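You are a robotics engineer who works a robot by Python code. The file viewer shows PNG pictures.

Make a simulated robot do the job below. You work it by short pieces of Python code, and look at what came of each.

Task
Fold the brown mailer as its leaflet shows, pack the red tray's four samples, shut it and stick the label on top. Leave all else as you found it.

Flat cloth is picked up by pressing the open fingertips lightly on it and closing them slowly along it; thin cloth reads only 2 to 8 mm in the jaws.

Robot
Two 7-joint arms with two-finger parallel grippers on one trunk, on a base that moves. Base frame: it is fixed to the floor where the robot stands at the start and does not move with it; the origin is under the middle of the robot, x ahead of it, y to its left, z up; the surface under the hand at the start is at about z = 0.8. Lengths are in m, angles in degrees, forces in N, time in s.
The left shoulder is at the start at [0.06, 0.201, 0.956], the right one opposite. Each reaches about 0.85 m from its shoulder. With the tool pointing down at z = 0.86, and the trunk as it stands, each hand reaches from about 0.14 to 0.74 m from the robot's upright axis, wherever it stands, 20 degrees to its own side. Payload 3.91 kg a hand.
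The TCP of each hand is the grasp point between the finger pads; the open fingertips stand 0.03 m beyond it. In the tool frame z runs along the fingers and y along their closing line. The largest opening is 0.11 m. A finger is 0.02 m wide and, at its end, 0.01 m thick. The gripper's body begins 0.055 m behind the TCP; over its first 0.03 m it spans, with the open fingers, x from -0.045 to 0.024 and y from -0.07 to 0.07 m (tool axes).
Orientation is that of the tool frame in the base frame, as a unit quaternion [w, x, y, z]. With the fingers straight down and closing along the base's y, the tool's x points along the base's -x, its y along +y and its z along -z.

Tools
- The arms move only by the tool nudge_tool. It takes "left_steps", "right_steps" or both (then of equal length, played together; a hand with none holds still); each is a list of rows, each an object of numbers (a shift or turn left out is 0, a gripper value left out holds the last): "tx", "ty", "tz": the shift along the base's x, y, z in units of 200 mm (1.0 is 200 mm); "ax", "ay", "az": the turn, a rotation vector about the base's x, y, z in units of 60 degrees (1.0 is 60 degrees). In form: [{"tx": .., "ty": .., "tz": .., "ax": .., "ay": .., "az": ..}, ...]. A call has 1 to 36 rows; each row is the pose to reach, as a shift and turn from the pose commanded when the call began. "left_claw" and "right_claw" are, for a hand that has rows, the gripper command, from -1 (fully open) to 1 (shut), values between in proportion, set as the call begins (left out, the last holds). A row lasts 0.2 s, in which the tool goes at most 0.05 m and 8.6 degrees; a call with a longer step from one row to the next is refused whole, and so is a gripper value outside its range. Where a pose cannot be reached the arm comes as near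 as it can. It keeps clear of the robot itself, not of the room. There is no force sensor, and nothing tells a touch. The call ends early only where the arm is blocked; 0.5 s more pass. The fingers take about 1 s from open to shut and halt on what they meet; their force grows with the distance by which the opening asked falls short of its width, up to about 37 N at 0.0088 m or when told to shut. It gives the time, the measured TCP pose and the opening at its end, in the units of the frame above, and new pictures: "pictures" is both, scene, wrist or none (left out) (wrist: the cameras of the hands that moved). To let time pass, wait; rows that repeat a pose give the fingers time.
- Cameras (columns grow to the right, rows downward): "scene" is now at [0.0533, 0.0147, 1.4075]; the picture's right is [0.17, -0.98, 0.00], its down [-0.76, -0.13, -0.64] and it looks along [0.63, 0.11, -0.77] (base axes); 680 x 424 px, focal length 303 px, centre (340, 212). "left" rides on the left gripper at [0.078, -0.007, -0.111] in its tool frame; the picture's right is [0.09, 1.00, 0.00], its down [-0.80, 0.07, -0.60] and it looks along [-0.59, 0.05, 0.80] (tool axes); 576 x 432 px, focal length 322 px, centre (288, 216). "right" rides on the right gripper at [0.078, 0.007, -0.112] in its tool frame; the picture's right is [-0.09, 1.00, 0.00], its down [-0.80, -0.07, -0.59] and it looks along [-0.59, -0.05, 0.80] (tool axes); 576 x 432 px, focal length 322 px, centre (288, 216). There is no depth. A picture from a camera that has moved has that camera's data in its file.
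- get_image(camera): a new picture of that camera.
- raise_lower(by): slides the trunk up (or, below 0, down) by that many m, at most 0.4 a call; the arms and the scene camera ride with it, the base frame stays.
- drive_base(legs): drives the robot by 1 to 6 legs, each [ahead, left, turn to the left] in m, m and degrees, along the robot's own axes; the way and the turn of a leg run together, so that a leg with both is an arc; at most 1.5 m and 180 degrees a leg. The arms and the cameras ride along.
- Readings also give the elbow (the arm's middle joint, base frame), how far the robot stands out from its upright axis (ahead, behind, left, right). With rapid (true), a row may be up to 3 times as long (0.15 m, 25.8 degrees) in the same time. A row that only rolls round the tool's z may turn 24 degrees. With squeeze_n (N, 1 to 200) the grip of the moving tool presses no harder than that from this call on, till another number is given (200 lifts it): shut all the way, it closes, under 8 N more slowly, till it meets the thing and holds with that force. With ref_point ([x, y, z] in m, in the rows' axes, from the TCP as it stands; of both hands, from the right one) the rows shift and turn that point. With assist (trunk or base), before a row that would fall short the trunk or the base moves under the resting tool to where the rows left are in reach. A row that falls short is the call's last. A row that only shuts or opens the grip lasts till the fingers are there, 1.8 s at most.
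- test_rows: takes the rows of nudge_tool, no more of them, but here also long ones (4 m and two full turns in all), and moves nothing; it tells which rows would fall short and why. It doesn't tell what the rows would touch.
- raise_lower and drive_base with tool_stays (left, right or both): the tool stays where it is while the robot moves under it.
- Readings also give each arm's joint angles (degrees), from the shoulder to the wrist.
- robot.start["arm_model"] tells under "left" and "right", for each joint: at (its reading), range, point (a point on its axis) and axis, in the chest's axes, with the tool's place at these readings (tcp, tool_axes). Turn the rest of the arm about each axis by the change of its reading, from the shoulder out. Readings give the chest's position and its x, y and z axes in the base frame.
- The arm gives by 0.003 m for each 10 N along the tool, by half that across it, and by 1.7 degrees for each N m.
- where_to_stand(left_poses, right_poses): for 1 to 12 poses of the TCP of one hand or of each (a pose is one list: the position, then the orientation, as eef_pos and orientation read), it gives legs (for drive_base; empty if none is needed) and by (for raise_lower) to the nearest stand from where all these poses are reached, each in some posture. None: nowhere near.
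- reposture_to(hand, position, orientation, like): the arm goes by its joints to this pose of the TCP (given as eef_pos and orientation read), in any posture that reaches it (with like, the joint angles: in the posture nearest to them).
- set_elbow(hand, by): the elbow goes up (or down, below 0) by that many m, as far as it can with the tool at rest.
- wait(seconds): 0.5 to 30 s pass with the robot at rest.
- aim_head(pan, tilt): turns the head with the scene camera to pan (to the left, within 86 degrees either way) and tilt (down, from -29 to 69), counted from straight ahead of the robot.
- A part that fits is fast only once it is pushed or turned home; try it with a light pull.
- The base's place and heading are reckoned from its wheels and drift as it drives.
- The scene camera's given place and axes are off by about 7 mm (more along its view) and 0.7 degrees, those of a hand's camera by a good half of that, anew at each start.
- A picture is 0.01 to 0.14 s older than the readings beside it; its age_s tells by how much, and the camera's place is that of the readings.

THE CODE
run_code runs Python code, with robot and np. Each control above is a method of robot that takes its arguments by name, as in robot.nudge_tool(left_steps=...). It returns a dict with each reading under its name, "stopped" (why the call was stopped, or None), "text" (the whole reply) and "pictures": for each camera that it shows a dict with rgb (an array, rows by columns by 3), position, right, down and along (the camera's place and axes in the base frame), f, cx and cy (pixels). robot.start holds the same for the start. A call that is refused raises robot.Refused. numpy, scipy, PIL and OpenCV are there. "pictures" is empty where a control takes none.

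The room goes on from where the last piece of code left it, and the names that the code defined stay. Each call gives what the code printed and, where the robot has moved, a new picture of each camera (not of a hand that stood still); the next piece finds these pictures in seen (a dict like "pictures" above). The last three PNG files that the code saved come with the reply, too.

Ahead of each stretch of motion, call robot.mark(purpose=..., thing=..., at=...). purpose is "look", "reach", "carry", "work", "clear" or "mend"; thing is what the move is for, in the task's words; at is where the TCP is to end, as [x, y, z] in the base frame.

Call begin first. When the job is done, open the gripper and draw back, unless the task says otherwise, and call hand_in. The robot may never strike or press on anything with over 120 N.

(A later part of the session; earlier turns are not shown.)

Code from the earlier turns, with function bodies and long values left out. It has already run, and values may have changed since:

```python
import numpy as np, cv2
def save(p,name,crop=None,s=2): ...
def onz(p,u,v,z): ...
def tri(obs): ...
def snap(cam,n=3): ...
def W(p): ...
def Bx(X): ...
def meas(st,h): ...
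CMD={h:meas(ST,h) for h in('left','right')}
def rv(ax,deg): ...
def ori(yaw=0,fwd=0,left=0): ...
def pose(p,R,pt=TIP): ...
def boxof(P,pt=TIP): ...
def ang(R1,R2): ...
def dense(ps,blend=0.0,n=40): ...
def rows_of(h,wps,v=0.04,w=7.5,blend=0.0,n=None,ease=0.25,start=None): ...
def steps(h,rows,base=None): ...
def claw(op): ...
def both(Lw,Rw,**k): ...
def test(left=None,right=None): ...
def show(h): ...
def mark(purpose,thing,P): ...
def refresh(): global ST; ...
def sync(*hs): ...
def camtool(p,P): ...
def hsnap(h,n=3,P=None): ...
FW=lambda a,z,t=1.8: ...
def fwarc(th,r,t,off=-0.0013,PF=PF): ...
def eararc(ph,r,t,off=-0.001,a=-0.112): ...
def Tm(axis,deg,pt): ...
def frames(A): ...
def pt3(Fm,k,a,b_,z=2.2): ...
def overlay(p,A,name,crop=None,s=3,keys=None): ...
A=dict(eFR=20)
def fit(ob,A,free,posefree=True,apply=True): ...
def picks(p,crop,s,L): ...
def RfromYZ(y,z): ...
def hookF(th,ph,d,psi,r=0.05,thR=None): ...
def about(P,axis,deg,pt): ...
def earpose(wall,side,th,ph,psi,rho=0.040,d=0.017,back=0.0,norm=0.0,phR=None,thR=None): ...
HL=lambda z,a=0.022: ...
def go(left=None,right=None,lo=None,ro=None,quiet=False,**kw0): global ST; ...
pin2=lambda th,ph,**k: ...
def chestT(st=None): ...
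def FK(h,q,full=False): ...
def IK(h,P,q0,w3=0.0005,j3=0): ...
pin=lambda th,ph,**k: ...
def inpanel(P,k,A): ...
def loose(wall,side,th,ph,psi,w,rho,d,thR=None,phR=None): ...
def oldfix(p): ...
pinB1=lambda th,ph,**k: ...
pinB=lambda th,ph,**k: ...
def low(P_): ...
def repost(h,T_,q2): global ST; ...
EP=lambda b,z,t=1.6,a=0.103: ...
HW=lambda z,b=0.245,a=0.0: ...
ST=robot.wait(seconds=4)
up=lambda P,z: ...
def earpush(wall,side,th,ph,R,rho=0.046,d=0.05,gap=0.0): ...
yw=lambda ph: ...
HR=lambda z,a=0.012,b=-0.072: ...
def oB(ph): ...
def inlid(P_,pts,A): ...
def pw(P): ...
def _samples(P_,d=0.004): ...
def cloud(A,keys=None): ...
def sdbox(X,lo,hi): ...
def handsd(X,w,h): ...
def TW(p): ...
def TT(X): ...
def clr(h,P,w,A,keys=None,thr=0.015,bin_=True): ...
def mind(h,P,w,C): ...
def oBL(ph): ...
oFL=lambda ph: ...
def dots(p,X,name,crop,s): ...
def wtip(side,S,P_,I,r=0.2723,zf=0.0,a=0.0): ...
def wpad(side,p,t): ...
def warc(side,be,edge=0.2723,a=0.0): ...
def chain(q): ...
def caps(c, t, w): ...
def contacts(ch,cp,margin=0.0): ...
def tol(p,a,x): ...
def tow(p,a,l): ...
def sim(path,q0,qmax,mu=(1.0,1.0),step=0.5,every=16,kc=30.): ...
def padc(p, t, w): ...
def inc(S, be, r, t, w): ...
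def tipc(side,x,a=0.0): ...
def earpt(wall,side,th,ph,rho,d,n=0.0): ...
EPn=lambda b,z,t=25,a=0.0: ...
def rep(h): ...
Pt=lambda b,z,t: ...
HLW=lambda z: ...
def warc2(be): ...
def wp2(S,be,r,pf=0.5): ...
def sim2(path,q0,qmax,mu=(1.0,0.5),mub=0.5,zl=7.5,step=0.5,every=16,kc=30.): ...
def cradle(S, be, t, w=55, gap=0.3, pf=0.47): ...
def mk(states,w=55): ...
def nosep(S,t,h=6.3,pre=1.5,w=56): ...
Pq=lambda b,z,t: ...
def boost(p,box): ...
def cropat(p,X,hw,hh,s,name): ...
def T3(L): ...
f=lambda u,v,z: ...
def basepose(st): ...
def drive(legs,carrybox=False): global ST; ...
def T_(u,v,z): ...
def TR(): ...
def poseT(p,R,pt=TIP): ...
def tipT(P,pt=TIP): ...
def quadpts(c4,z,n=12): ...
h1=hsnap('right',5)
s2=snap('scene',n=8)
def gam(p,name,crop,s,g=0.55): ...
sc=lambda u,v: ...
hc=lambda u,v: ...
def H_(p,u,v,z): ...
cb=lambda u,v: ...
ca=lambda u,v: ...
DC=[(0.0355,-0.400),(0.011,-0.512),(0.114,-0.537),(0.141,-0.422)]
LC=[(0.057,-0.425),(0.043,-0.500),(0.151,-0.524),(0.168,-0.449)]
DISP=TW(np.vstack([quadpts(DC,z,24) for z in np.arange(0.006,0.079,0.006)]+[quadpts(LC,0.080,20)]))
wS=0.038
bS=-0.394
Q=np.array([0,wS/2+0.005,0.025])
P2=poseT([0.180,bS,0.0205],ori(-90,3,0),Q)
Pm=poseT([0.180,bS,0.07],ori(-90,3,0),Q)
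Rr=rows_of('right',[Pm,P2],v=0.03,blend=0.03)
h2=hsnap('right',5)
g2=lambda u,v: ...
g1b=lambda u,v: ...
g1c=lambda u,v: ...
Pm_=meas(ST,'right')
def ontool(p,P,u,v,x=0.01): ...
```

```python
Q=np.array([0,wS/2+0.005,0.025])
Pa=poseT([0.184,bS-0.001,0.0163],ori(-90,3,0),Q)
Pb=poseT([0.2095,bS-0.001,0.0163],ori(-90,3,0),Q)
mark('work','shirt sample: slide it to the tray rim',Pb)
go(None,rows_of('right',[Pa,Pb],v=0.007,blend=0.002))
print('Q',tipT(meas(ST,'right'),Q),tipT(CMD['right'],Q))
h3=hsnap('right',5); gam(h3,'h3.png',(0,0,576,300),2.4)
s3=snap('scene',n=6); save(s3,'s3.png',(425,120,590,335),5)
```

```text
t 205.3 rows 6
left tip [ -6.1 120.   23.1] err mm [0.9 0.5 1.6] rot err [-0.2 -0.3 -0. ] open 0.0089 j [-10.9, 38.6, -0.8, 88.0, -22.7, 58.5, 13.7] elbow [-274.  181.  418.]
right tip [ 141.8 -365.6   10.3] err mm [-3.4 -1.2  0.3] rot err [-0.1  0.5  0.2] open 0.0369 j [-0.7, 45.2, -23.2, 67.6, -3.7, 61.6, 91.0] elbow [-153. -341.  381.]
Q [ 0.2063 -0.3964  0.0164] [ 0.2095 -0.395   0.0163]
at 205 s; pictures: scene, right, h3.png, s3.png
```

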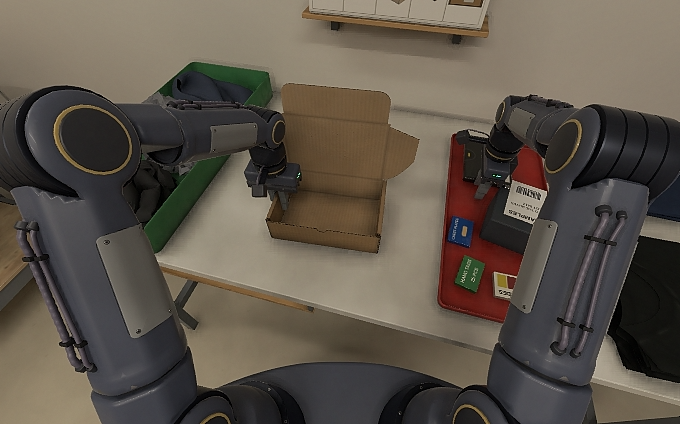

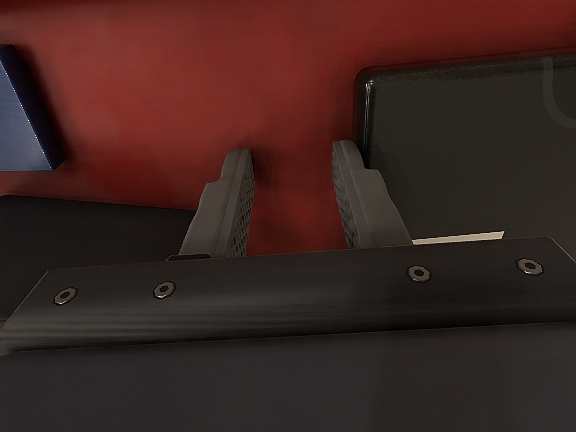

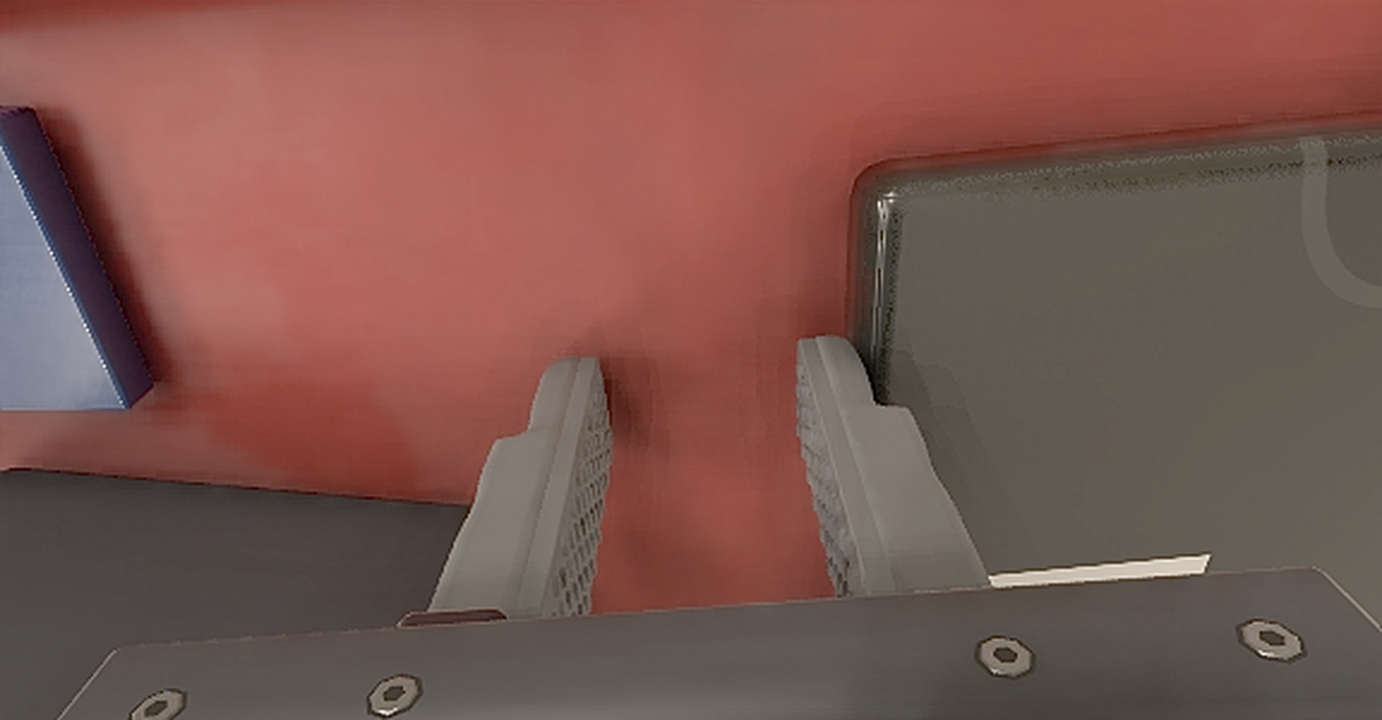

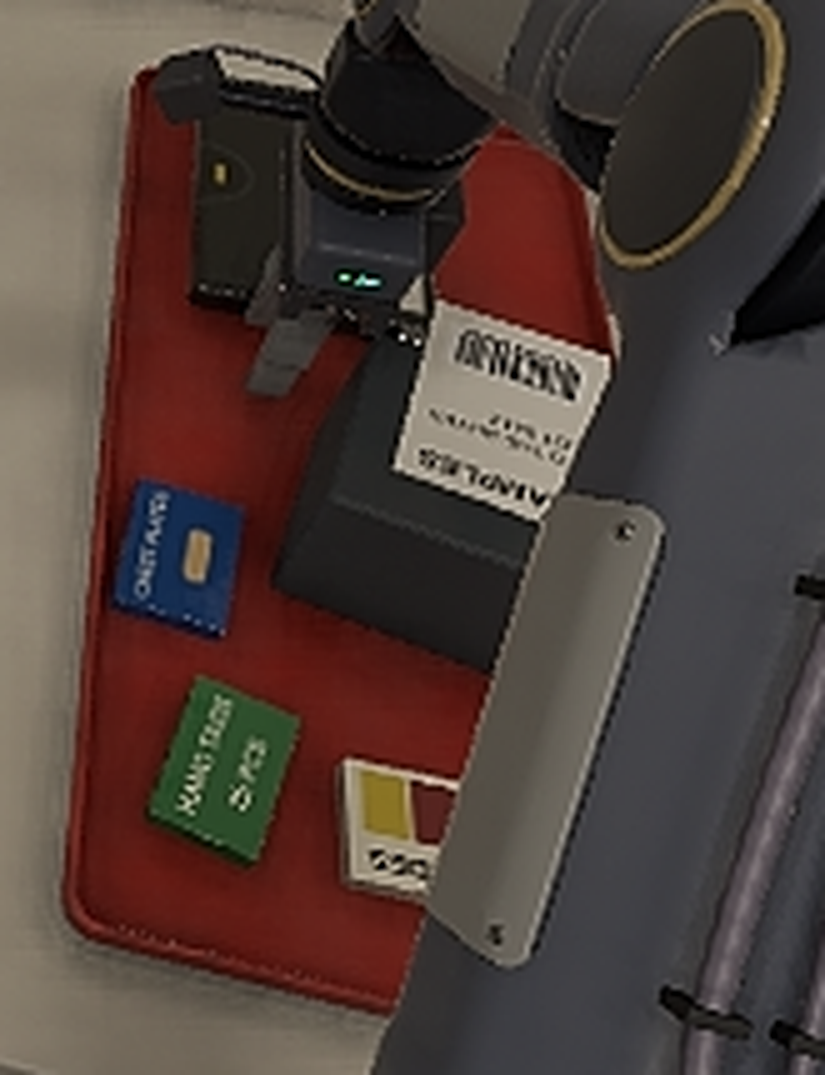

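```python
PV=np.array([0.397,0.013]); LS=0.186
def slabpose(th,phi,pre,b=bS-0.001):
    t=np.radians(th);u=np.array([-np.cos(t),np.sin(t)]);n=np.array([np.sin(t),np.cos(t)])
    rho=phi+th; de=np.radians(max(0,rho-90))
    sup=0.005*np.cos(de)+0.004*np.sin(de)
    off=0.0033-0.005*np.radians(min(rho,90)-3)
    q=PV+u*(LS+sup-pre)+n*off
    return poseT([q[0],b,q[1]],ori(-90,phi,0),Q)
phi_of=lambda th: np.interp(th,[0,18,55],[3,15,60])
ths=np.r_[1.5,4,7.5,11,14.5,18,21.5,25,28]
R1=[slabpose(t,phi_of(t),0.0042) for t in ths]
ths2=np.r_[31,35,39,43,47,51,55]
R2=[slabpose(t,phi_of(t),np.interp(t,[28,45,55],[0.0042,0.004,0.003])) for t in ths2]
test(None,R1+R2)
for t,P in zip(np.r_[ths,ths2],R1+R2): print(t,(tipT(P,Q)*1000).round(),{k:round(v.min()*1000) for k,v in handsd((DISP-P[0])@P[1],wS,'right').items()},clr('right',P,wS,A,thr=0.03))
r=tri([g2(258,401),(h3,129/2.4,408/2.4)]);print(H_(h2,258/2.4,401/2.4,0.01),H_(h3,129/2.4,408/2.4,0.01))
```

```text
every row is in reach
1.5 [ 210. -395.   21.] {'fing': 18, 'body': 14, 'cam': 112, 'wrist': 83} []
4.0 [ 211. -395.   29.] {'fing': 18, 'body': 19, 'cam': 115, 'wrist': 88} []
7.5 [ 212. -395.   40.] {'fing': 18, 'body': 26, 'cam': 120, 'wrist': 96} []
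11.0 [ 214. -395.   50.] {'fing': 20, 'body': 32, 'cam': 126, 'wrist': 103} []
14.5 [ 216. -395.   61.] {'fing': 23, 'body': 38, 'cam': 131, 'wrist': 109} []
18.0 [ 220. -395.   71.] {'fing': 27, 'body': 44, 'cam': 137, 'wrist': 116} []
21.5 [ 223. -395.   81.] {'fing': 31, 'body': 45, 'cam': 140, 'wrist': 117} []
25.0 [ 227. -395.   91.] {'fing': 36, 'body': 46, 'cam': 143, 'wrist': 118} []
28.0 [ 231. -395.  100.] {'fing': 41, 'body': 47, 'cam': 145, 'wrist': 119} []
31.0 [ 236. -395.  108.] {'fing': 47, 'body': 47, 'cam': 147, 'wrist': 118} []
35.0 [ 242. -395.  118.] {'fing': 53, 'body': 47, 'cam': 148, 'wrist': 117} []
39.0 [ 250. -395.  128.] {'fing': 60, 'body': 46, 'cam': 149, 'wrist': 114} []
43.0 [ 257. -395.  137.] {'fing': 67, 'body': 45, 'cam': 149, 'wrist': 111} []
47.0 [ 266. -395.  147.] {'fing': 74, 'body': 45, 'cam': 150, 'wrist': 108} []
51.0 [ 275. -395.  157.] {'fing': 80, 'body': 44, 'cam': 150, 'wrist': 104} []
55.0 [ 285. -395.  166.] {'fing': 85, 'body': 43, 'cam': 149, 'wrist': 99} []
[  71.6 -385.8   10. ] [  74.1 -387.8   10. ]
at 205 s; pictures: scene
```

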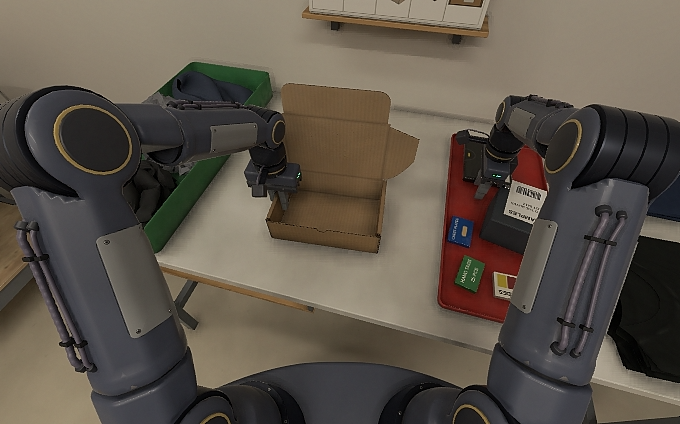

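```python
mark('work','shirt sample: tip it up against the rim',R2[-1])
go(None,R1)
print('Q',tipT(meas(ST,'right'),Q),tipT(CMD['right'],Q))
h4=hsnap('right',3); gam(h4,'h4.png',(100,0,576,300),2.4)
s4=snap('scene',n=4); save(s4,'s4.png',(425,70,590,335),4)
```

```text
t 207.6 rows 9
left tip [ -5.8 120.2  23.1] err mm [1.2 0.7 1.6] rot err [-0.2 -0.4 -0. ] open 0.0089 j [-10.9, 38.6, -0.7, 88.0, -22.7, 58.5, 13.6] elbow [-274.  181.  418.]
right tip [ 170.  -367.7   84.7] err mm [-1.7 -0.8  0.5] rot err [-0.2  0.1  0. ] open 0.0373 j [-9.1, 31.4, -27.5, 83.8, -9.3, 35.7, 95.4] elbow [-214. -345.  438.]
Q [ 0.2299 -0.3959  0.1   ] [ 0.2315 -0.395   0.0996]
at 208 s; pictures: scene, right, h4.png, s4.png
```

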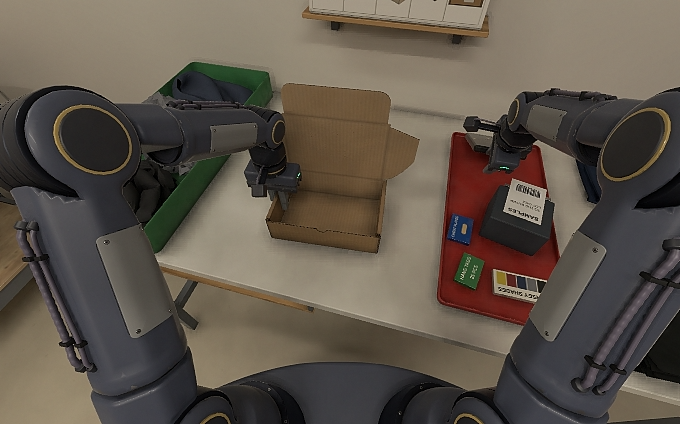

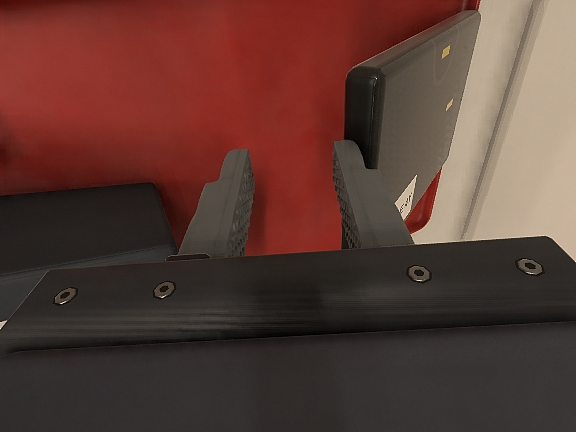

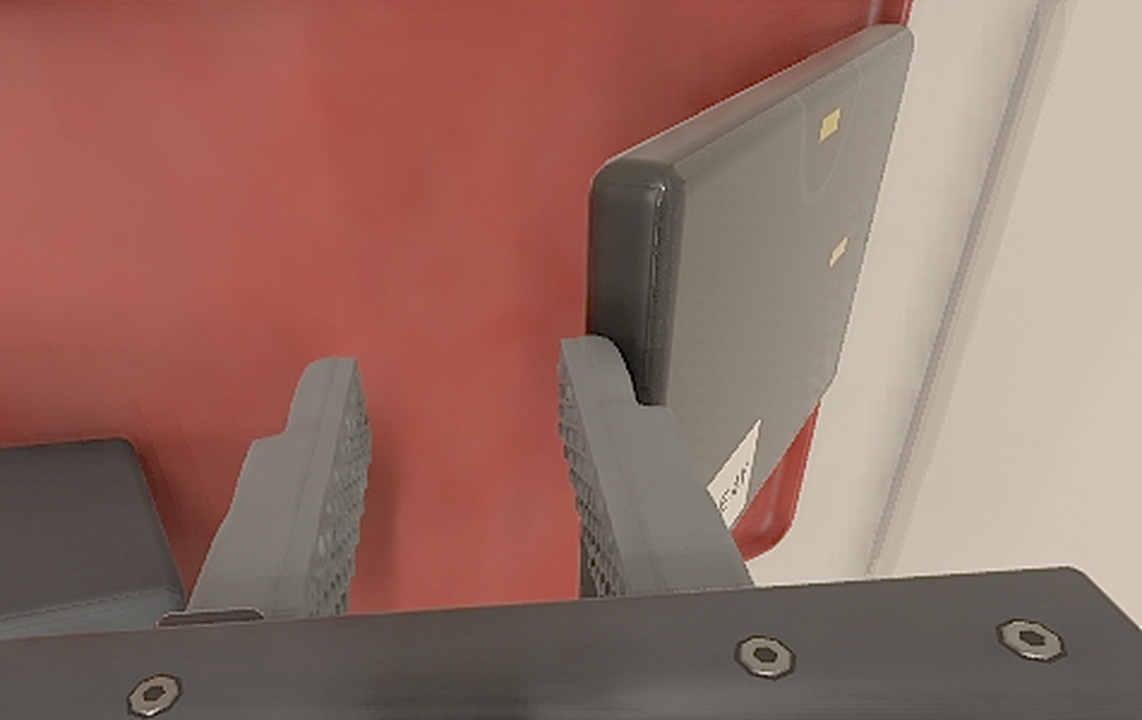

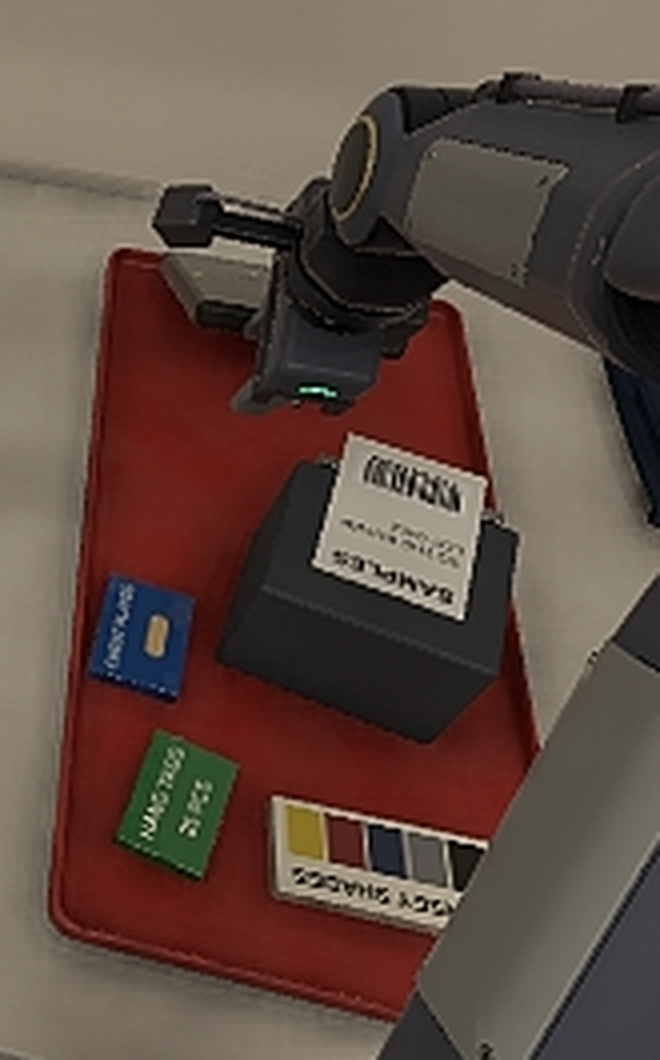

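```python
def shift(pa,pb,box):
    a_=cv2.cvtColor(pa['rgb'],cv2.COLOR_RGB2GRAY).astype(np.float32);b_=cv2.cvtColor(pb['rgb'],cv2.COLOR_RGB2GRAY).astype(np.float32)
    x0,y0,x1,y1=box;M=np.array([[1,0,x0],[0,1,y0]],np.float32)
    _,M=cv2.findTransformECC(a_[y0:y1,x0:x1].copy(),b_,M,cv2.MOTION_TRANSLATION);return M[:,2]-[x0,y0]
for box in[(445,214,477,250),(452,254,488,296)]:
    d=shift(s2,s4,box);cx,cy=(box[0]+box[2])/2,(box[1]+box[3])/2
    print(d,H_(s4,cx+d[0],cy+d[1],0.01)-H_(s2,cx,cy,0.01))
print('ref',shift(s2,s4,(300,5,420,45)),s4['position']-s2['position'])
R2=[slabpose(t,np.interp(t,[28,46],[phi_of(28),47]),np.interp(t,[28,46],[0.0042,0.0065])) for t in (30.5,34,37.5,41,44,46)]
go(None,R2)
print('Q',tipT(meas(ST,'right'),Q),tipT(CMD['right'],Q))
h5=hsnap('right',3); gam(h5,'h5.png',(160,0,480,280),3.5)
```

```text
[-0.4281 -3.2937] [9.  1.2 0. ]
[-0.872  -3.9529] [8.5 1.8 0. ]
ref [0.0033 0.1927] [-0.0011  0.0004  0.    ]
t 209.2 rows 6
left tip [ -6.  120.4  23.1] err mm [1.  0.8 1.6] rot err [-0.2 -0.4 -0. ] open 0.0089 j [-10.9, 38.7, -0.7, 87.9, -22.7, 58.6, 13.6] elbow [-271.  180.  418.]
right tip [ 209.7 -370.7  124.5] err mm [-2.3  0.1  2.6] rot err [-0.1 -0.2 -0.2] open 0.0377 j [-14.0, 29.7, -33.4, 90.7, -12.7, 11.3, 99.8] elbow [-228. -339.  444.]
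Q [ 0.2632 -0.3951  0.1456] [ 0.2656 -0.395   0.1429]
at 209 s; pictures: scene, right, h5.png
```

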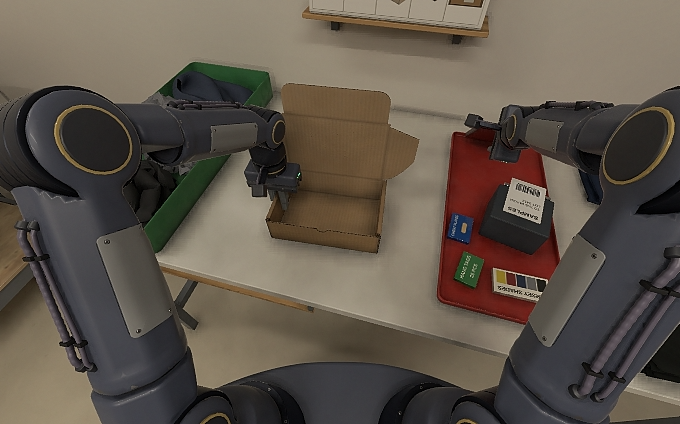

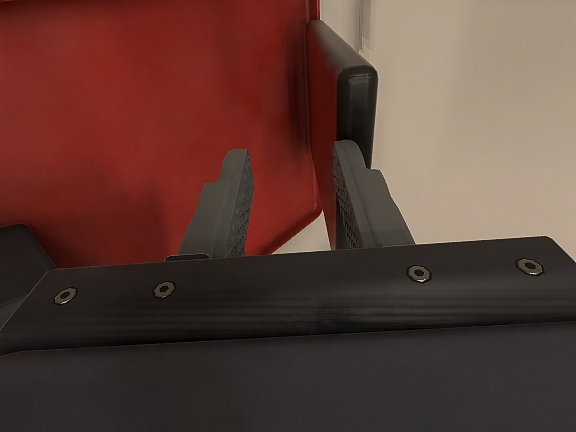

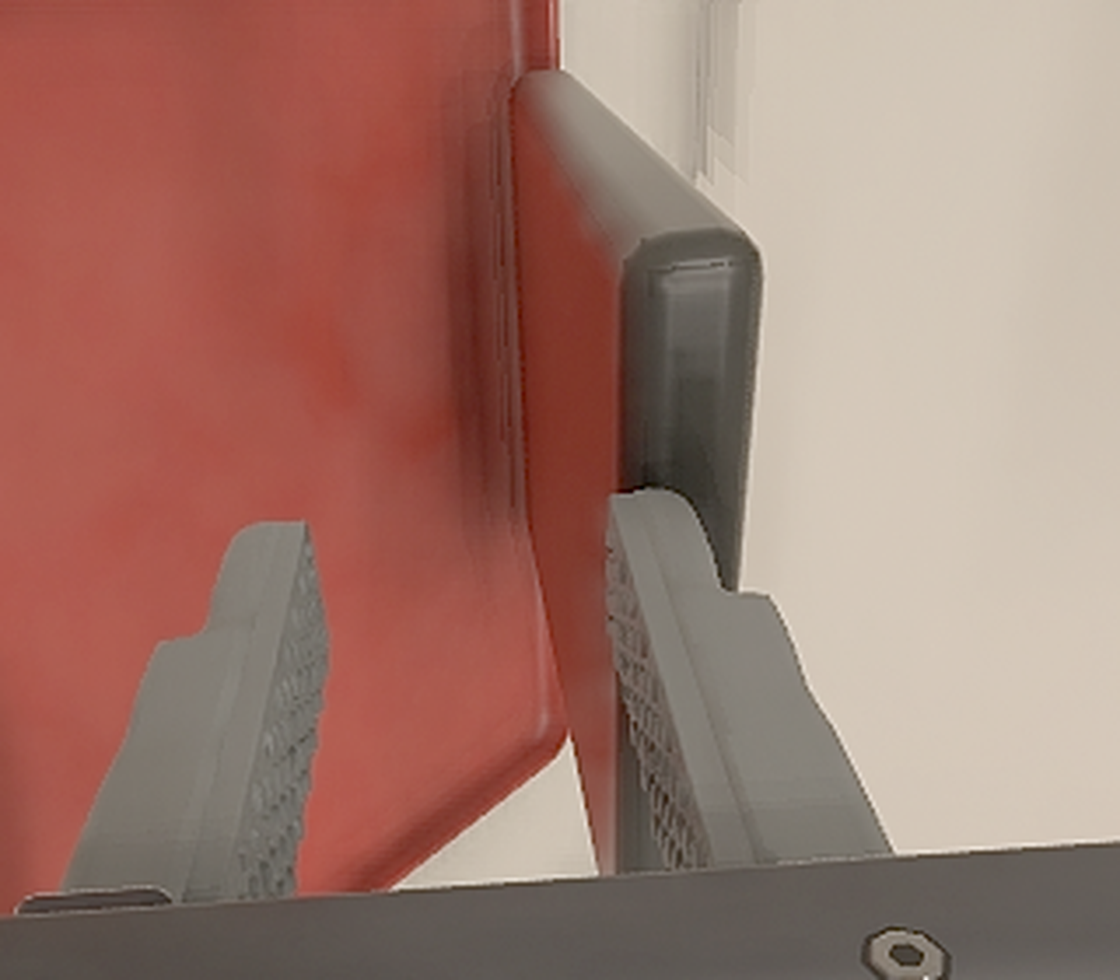

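```python
s5=snap('scene',n=4)
for box in[(445,214,477,250),(452,254,488,296)]:
    d=shift(s2,s5,box);cx,cy=(box[0]+box[2])/2,(box[1]+box[3])/2
    print(d,H_(s5,cx+d[0],cy+d[1],0.01)-H_(s2,cx,cy,0.01))
C=np.array([0,0.0205,0.030]); D=np.array([0,-0.019,0.030])
PV=np.array([0.406,0.0155])
def pol(P,pt):
    q=tipT(P,pt)[[0,2]]-PV; return round(np.linalg.norm(q)*1000,1),round(np.degrees(np.arctan2(q[1],-q[0])),1)
print(pol(meas(ST,'right'),C),pol(CMD['right'],C))
def arcpose(al,r,phi,pt=C):
    t=np.radians(al); q=PV+r*np.array([-np.cos(t),np.sin(t)]); return poseT([q[0],bS-0.001,q[1]],ori(-90,phi,0),pt)
r0,al0=pol(CMD['right'],C); r0/=1000
R3=[arcpose(al0+(61-al0)*k,r0+0.001*k,47+7*k) for k in (0.12,0.3,0.5,0.7,0.88,1)]
test(None,R3)
q=np.array(ST['right_joint angles'])
for P in R3:
    r=IK('right',P,q,j3=q[2]); print(r, pol(P,D))
```

```text
[-0.4901 -4.4008] [12.1  1.5  0. ]
[-1.0461 -5.4442] [11.8  2.3  0. ]
(np.float64(188.2), np.float64(41.2)) (np.float64(184.7), np.float64(41.1))
every row is in reach
(array([-13.5407,  30.7499, -33.3933,  88.7035,  -8.8404,  11.7692,  96.2271]), np.float64(4.958324886114848e-09)) (np.float64(188.1), np.float64(31.4))
(array([-13.3822,  31.1618, -33.3915,  87.1912,  -7.9023,  11.6085,  95.4094]), np.float64(6.3757404855254836e-09)) (np.float64(185.0), np.float64(34.8))
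(array([-13.1089,  31.8057, -33.3888,  85.3571,  -6.4441,  11.3948,  94.1523]), np.float64(8.474632779685066e-09)) (np.float64(181.5), np.float64(38.7))
(array([-12.7343,  32.6389, -33.385 ,  83.3689,  -4.5584,  11.1471,  92.5406]), np.float64(1.0810976681453106e-08)) (np.float64(178.0), np.float64(42.8))
(array([-12.3122,  33.5443, -33.3808,  81.4533,  -2.5064,  10.8994,  90.7984]), np.float64(1.1673616475557173e-08)) (np.float64(174.8), np.float64(46.5))
(array([-11.9871,  34.2267, -33.3775,  80.1118,  -0.9577,  10.7241,  89.4898]), np.float64(1.603765681967405e-08)) (np.float64(172.8), np.float64(49.0))
at 209 s; pictures: scene
```

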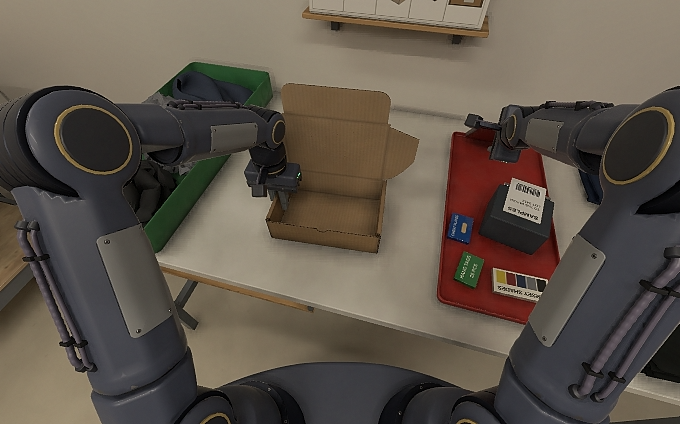

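```python
mark('work','shirt sample: tip it up against the rim',R3[-1])
go(None,R3)
print(pol(meas(ST,'right'),C),pol(CMD['right'],C),pol(meas(ST,'right'),D))
h6=hsnap('right',3); gam(h6,'h6.png',(160,0,480,280),3.5)
```

```text
t 210.7 rows 6
left tip [ -5.6 120.3  23.1] err mm [1.4 0.8 1.6] rot err [-0.1 -0.2 -0. ] open 0.0089 j [-10.9, 38.5, -0.7, 88.1, -22.7, 58.5, 13.6] elbow [-270.  180.  421.]
right tip [ 263.6 -375.7  160.6] err mm [ 0.8 -0.  -0.8] rot err [-0.2  0.  -0.3] open 0.0377 j [-10.8, 33.2, -30.9, 80.9, -11.1, 10.4, 98.4] elbow [-211. -337.  435.]
(np.float64(184.7), np.float64(61.1)) (np.float64(185.7), np.float64(61.0)) (np.float64(171.7), np.float64(49.1))
at 211 s; pictures: scene, right, h6.png
```

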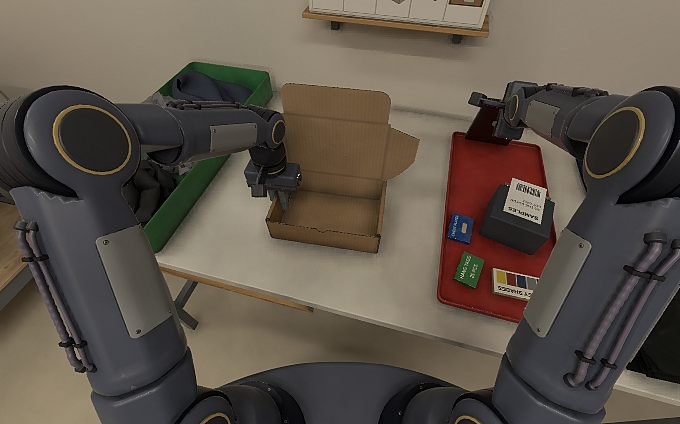

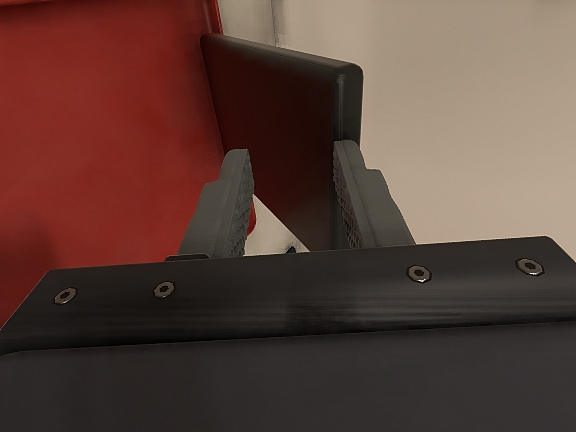

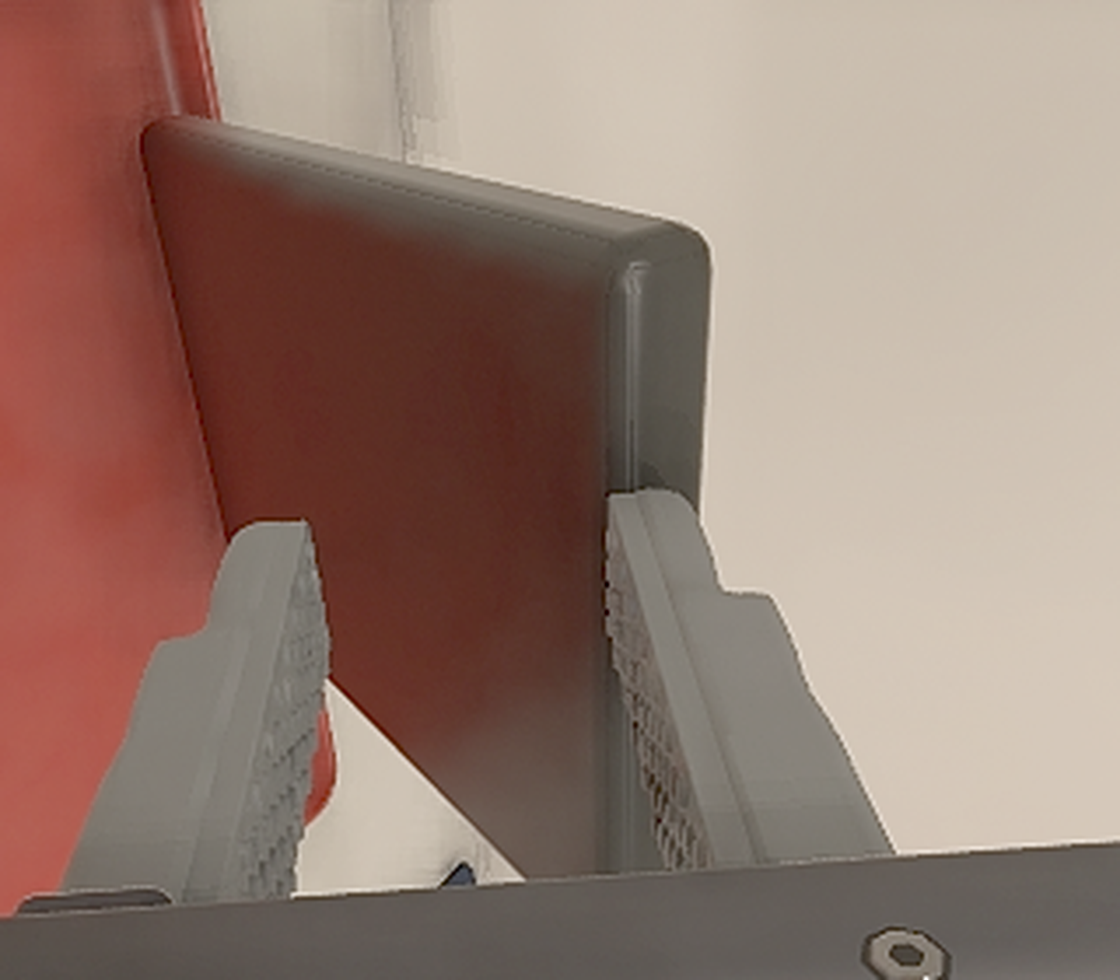

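```python
rD,aD=pol(CMD['right'],D); rD/=1000
R4=[arcpose(aD+0.3,rD-0.0005,56.5,D),arcpose(aD+0.6,rD+0.0012,59,D),arcpose(aD+0.6,rD+0.0012,59,D)]
print([pol(P,C) for P in R4])
mark('work','shirt sample: let it lean on the near finger',R4[-1])
go(None,R4)
print(pol(meas(ST,'right'),C),pol(CMD['right'],C),pol(meas(ST,'right'),D))
h7=hsnap('right',3); gam(h7,'h7.png',(160,0,480,280),3.5)
```

```text
[(np.float64(187.0), np.float64(61.0)), (np.float64(190.3), np.float64(60.9)), (np.float64(190.3), np.float64(60.9))]
t 211.5 rows 3
left tip [ -5.6 120.3  23.1] err mm [1.4 0.8 1.6] rot err [-0.1 -0.4 -0. ] open 0.0089 j [-10.9, 38.5, -0.8, 88.1, -22.7, 58.5, 13.7] elbow [-271.  182.  417.]
right tip [ 261.4 -374.7  164. ] err mm [-0.5  0.9 -0.3] rot err [-0.   0.1 -0.2] open 0.0377 j [-13.3, 33.0, -34.2, 85.0, -11.1, 2.3, 99.6] elbow [-215. -332.  440.]
(np.float64(190.4), np.float64(60.7)) (np.float64(190.3), np.float64(60.9)) (np.float64(174.2), np.float64(49.4))
at 212 s; pictures: scene, right, h7.png
```

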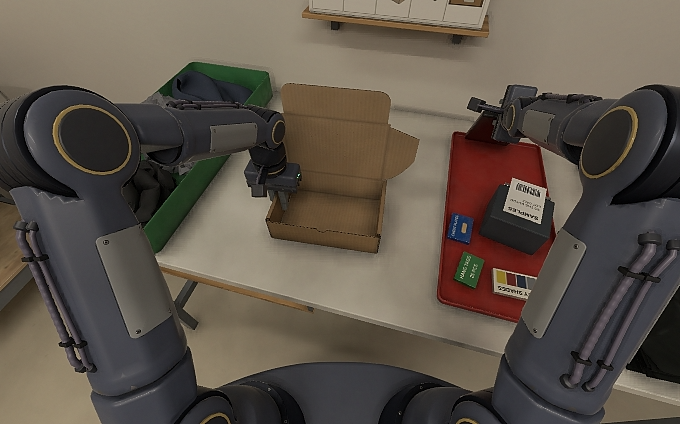

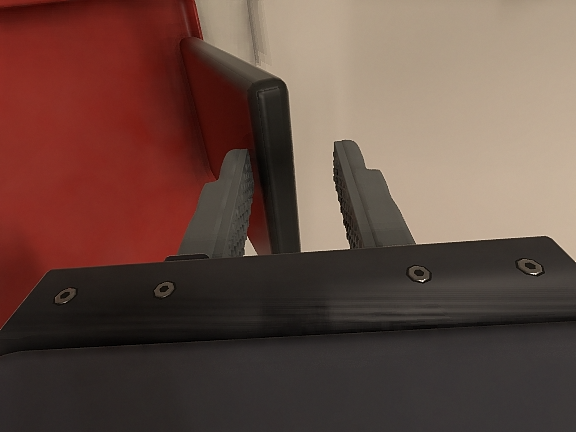

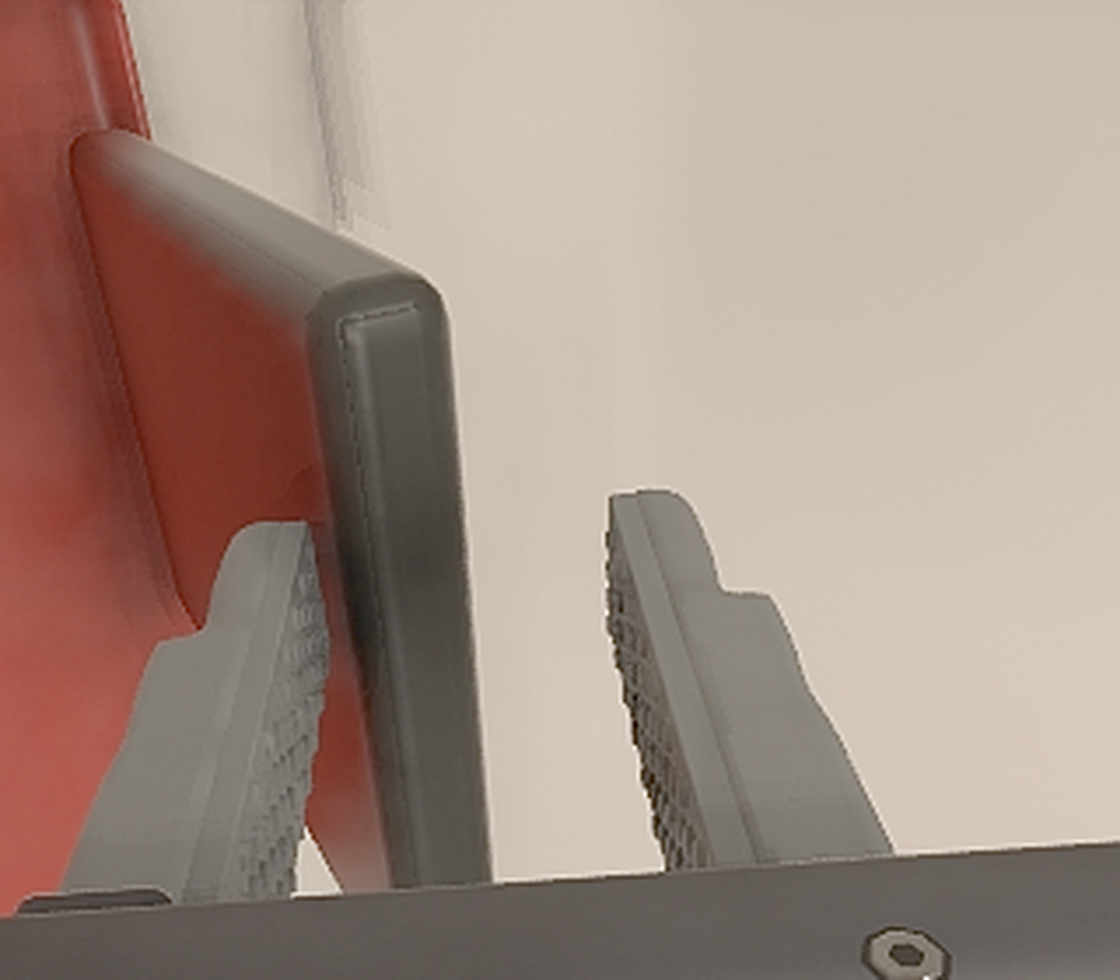

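```python
Bf=np.array([0.395,0.002]); t=np.radians(55); u=np.array([-np.cos(t),np.sin(t)])
q1=Bf+u*0.168; q2=Bf+u*0.152
Pa=poseT([q1[0],bS-0.001,q1[1]],ori(-90,42,0),D); Pb=poseT([q2[0],bS-0.001,q2[1]],ori(-90,32,0),D)
mark('reach','shirt sample: pinch its edge',Pb)
go(None,rows_of('right',[Pa,Pb],v=0.03,w=7,blend=0.004))
h8=hsnap('right',2); gam(h8,'h8.png',(160,0,480,280),3)
go(None,[Pb],ro=0.0)
h9=hsnap('right',3); gam(h9,'h9.png',(160,0,480,280),3)
```

```text
t 213.1 rows 5
left tip [ -5.5 120.2  23.1] err mm [1.5 0.6 1.6] rot err [-0.1 -0.4 -0. ] open 0.0089 j [-11.0, 38.4, -0.8, 88.2, -22.7, 58.5, 13.7] elbow [-274.  179.  419.]
right tip [ 283.5 -377.6  136.5] err mm [ 0.8  0.1 -0.1] rot err [-0.4 -0.1 -0.1] open 0.0377 j [0.5, 44.5, -18.7, 50.7, -8.7, 49.4, 93.2] elbow [-153. -346.  384.]
t 213.8 rows 1
left tip [ -5.6 120.1  23.1] err mm [1.5 0.6 1.6] rot err [-0.1 -0.4 -0. ] open 0.0089 j [-10.9, 38.4, -0.8, 88.2, -22.7, 58.4, 13.7] elbow [-274.  179.  419.]
right tip [ 283.2 -377.5  136.3] err mm [ 0.5  0.1 -0.3] rot err [-0.4  0.2 -0.2] open 0.0174 j [0.5, 44.6, -18.7, 50.5, -8.6, 49.8, 93.2] elbow [-152. -344.  382.]
at 214 s; pictures: scene, right, h8.png, h9.png
```

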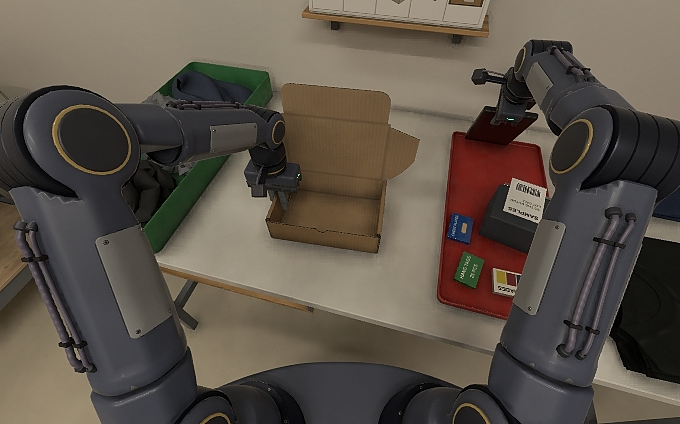

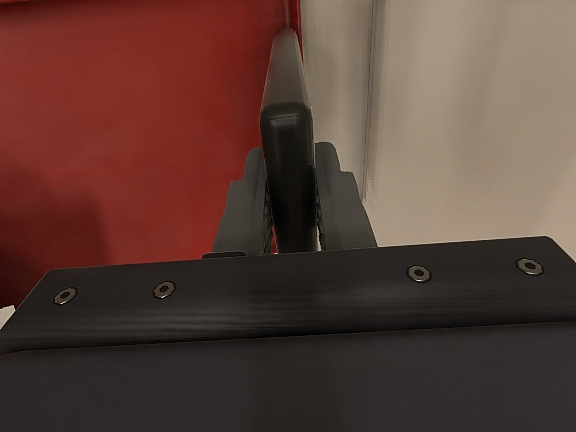

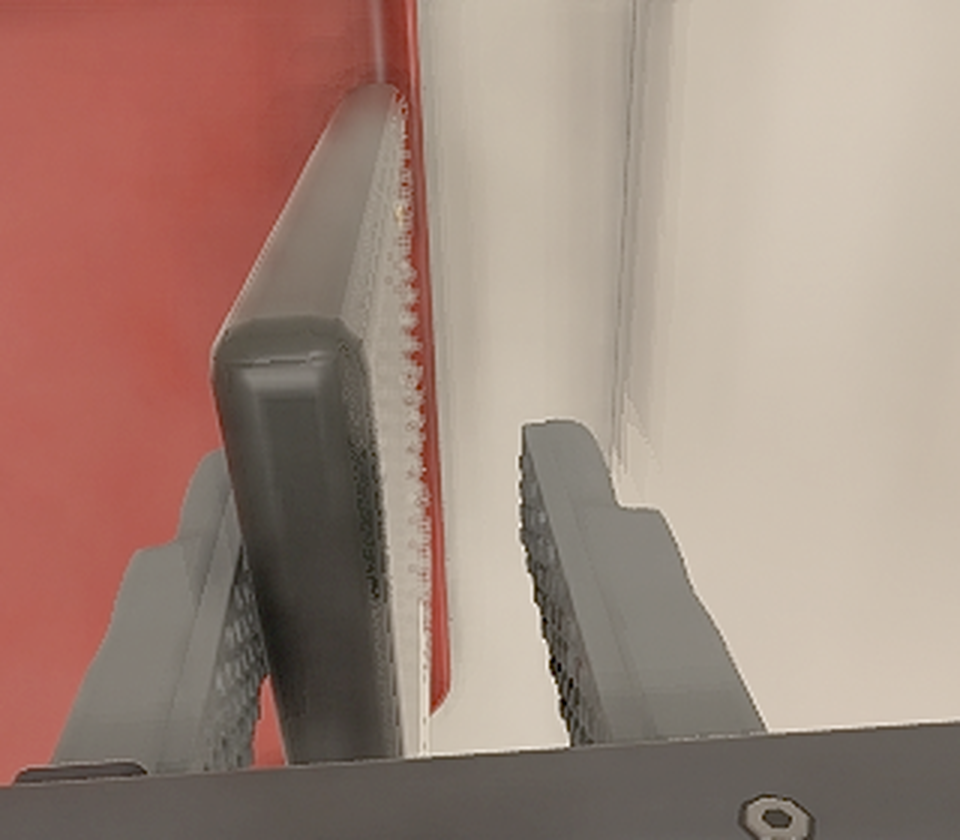

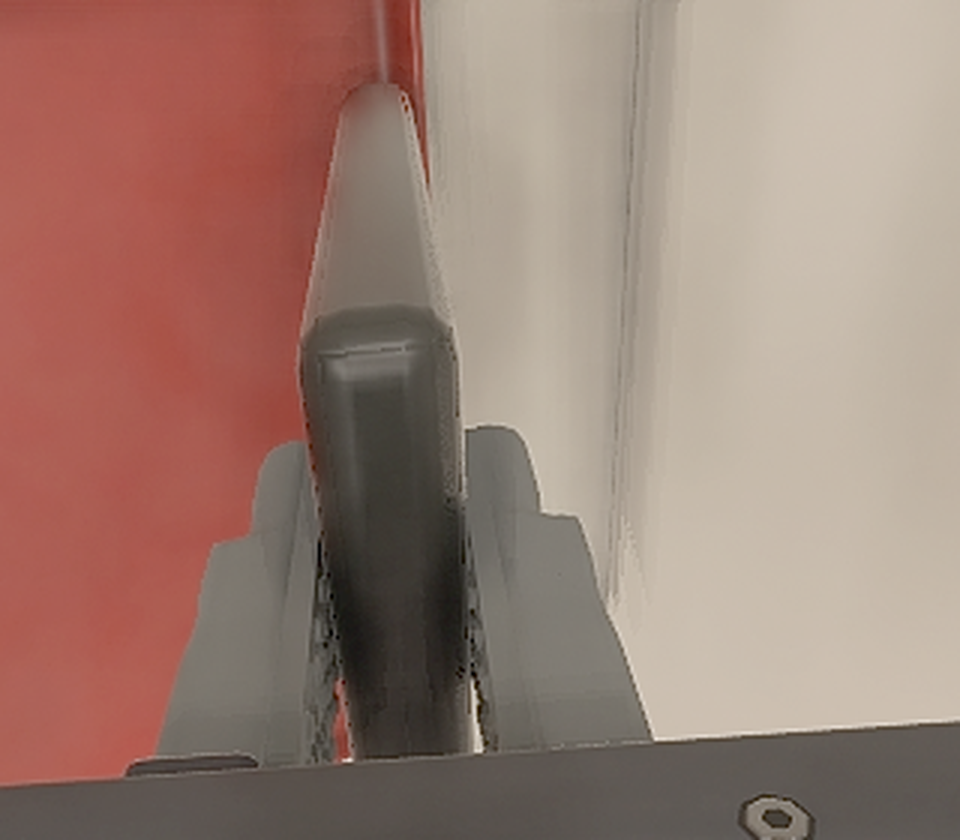

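```python
Pm_=meas(ST,'right')
def rayT(p,P,u,v):
    d=p['along']+p['right']*(u-p['cx'])/p['f']+p['down']*(v-p['cy'])/p['f']
    return (p['position']-P[0])@P[1], d@P[1]
for x in(0.033,0.036,0.039,0.042):
    print(x,'near',ontool(h9,Pm_,160+380/3,343/3,x),ontool(h9,Pm_,160+302/3,360/3,x),ontool(h9,Pm_,160+458/3,350/3,x),'far',ontool(h9,Pm_,160+375/3,83/3,x))
print('floor pt',((onz(h9,160+375/3,83/3,0.806)-Pm_[0])@Pm_[1]*1000).round(1))
s9=snap('scene',n=6)
def slabpts(xl=0.038,z0=-0.004,L=0.188,Wd=0.120,t=0.018,n=14):
    xs=np.linspace(xl-Wd,xl,n);zs=np.linspace(z0,z0+L,n+6)
    return np.array([[x,y,z] for x in xs for z in zs for y in(-t/2,t/2)])
def slabedge(xl=0.038,z0=-0.004,L=0.188,Wd=0.120,t=0.018):
    S=slabpts(xl,z0,L,Wd,t,30);m=(np.isclose(S[:,0],xl))|(np.isclose(S[:,0],xl-Wd))|np.isclose(S[:,2],z0)|np.isclose(S[:,2],z0+L);return S[m]
dots(s9,Pm_[0]+slabedge()@Pm_[1].T,'d.png',(440,80,560,170),9)
dots(h9,Pm_[0]+slabedge()@Pm_[1].T,'e.png',(200,0,380,280),3.5)
```

```text
0.033 near [33.   0.3  2.7] [33.  -8.4 -0.5] [33.   8.7 -1.7] far [ 33.   -1.2 230.6]
0.036 near [36.   0.5 -5.9] [36.  -7.4 -8.9] [ 36.    8.3 -10. ] far [ 36.   -0.8 203.6]
0.039 near [ 39.    0.8 -14.6] [ 39.   -6.4 -17.3] [ 39.    7.9 -18.3] far [ 39.   -0.4 176.6]
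0.042 near [ 42.    1.1 -23.3] [ 42.   -5.5 -25.7] [ 42.    7.5 -26.6] far [ 42.   -0.  149.6]
floor pt [ 38.3  -0.5 182.7]
at 214 s; pictures: d.png, e.png
```

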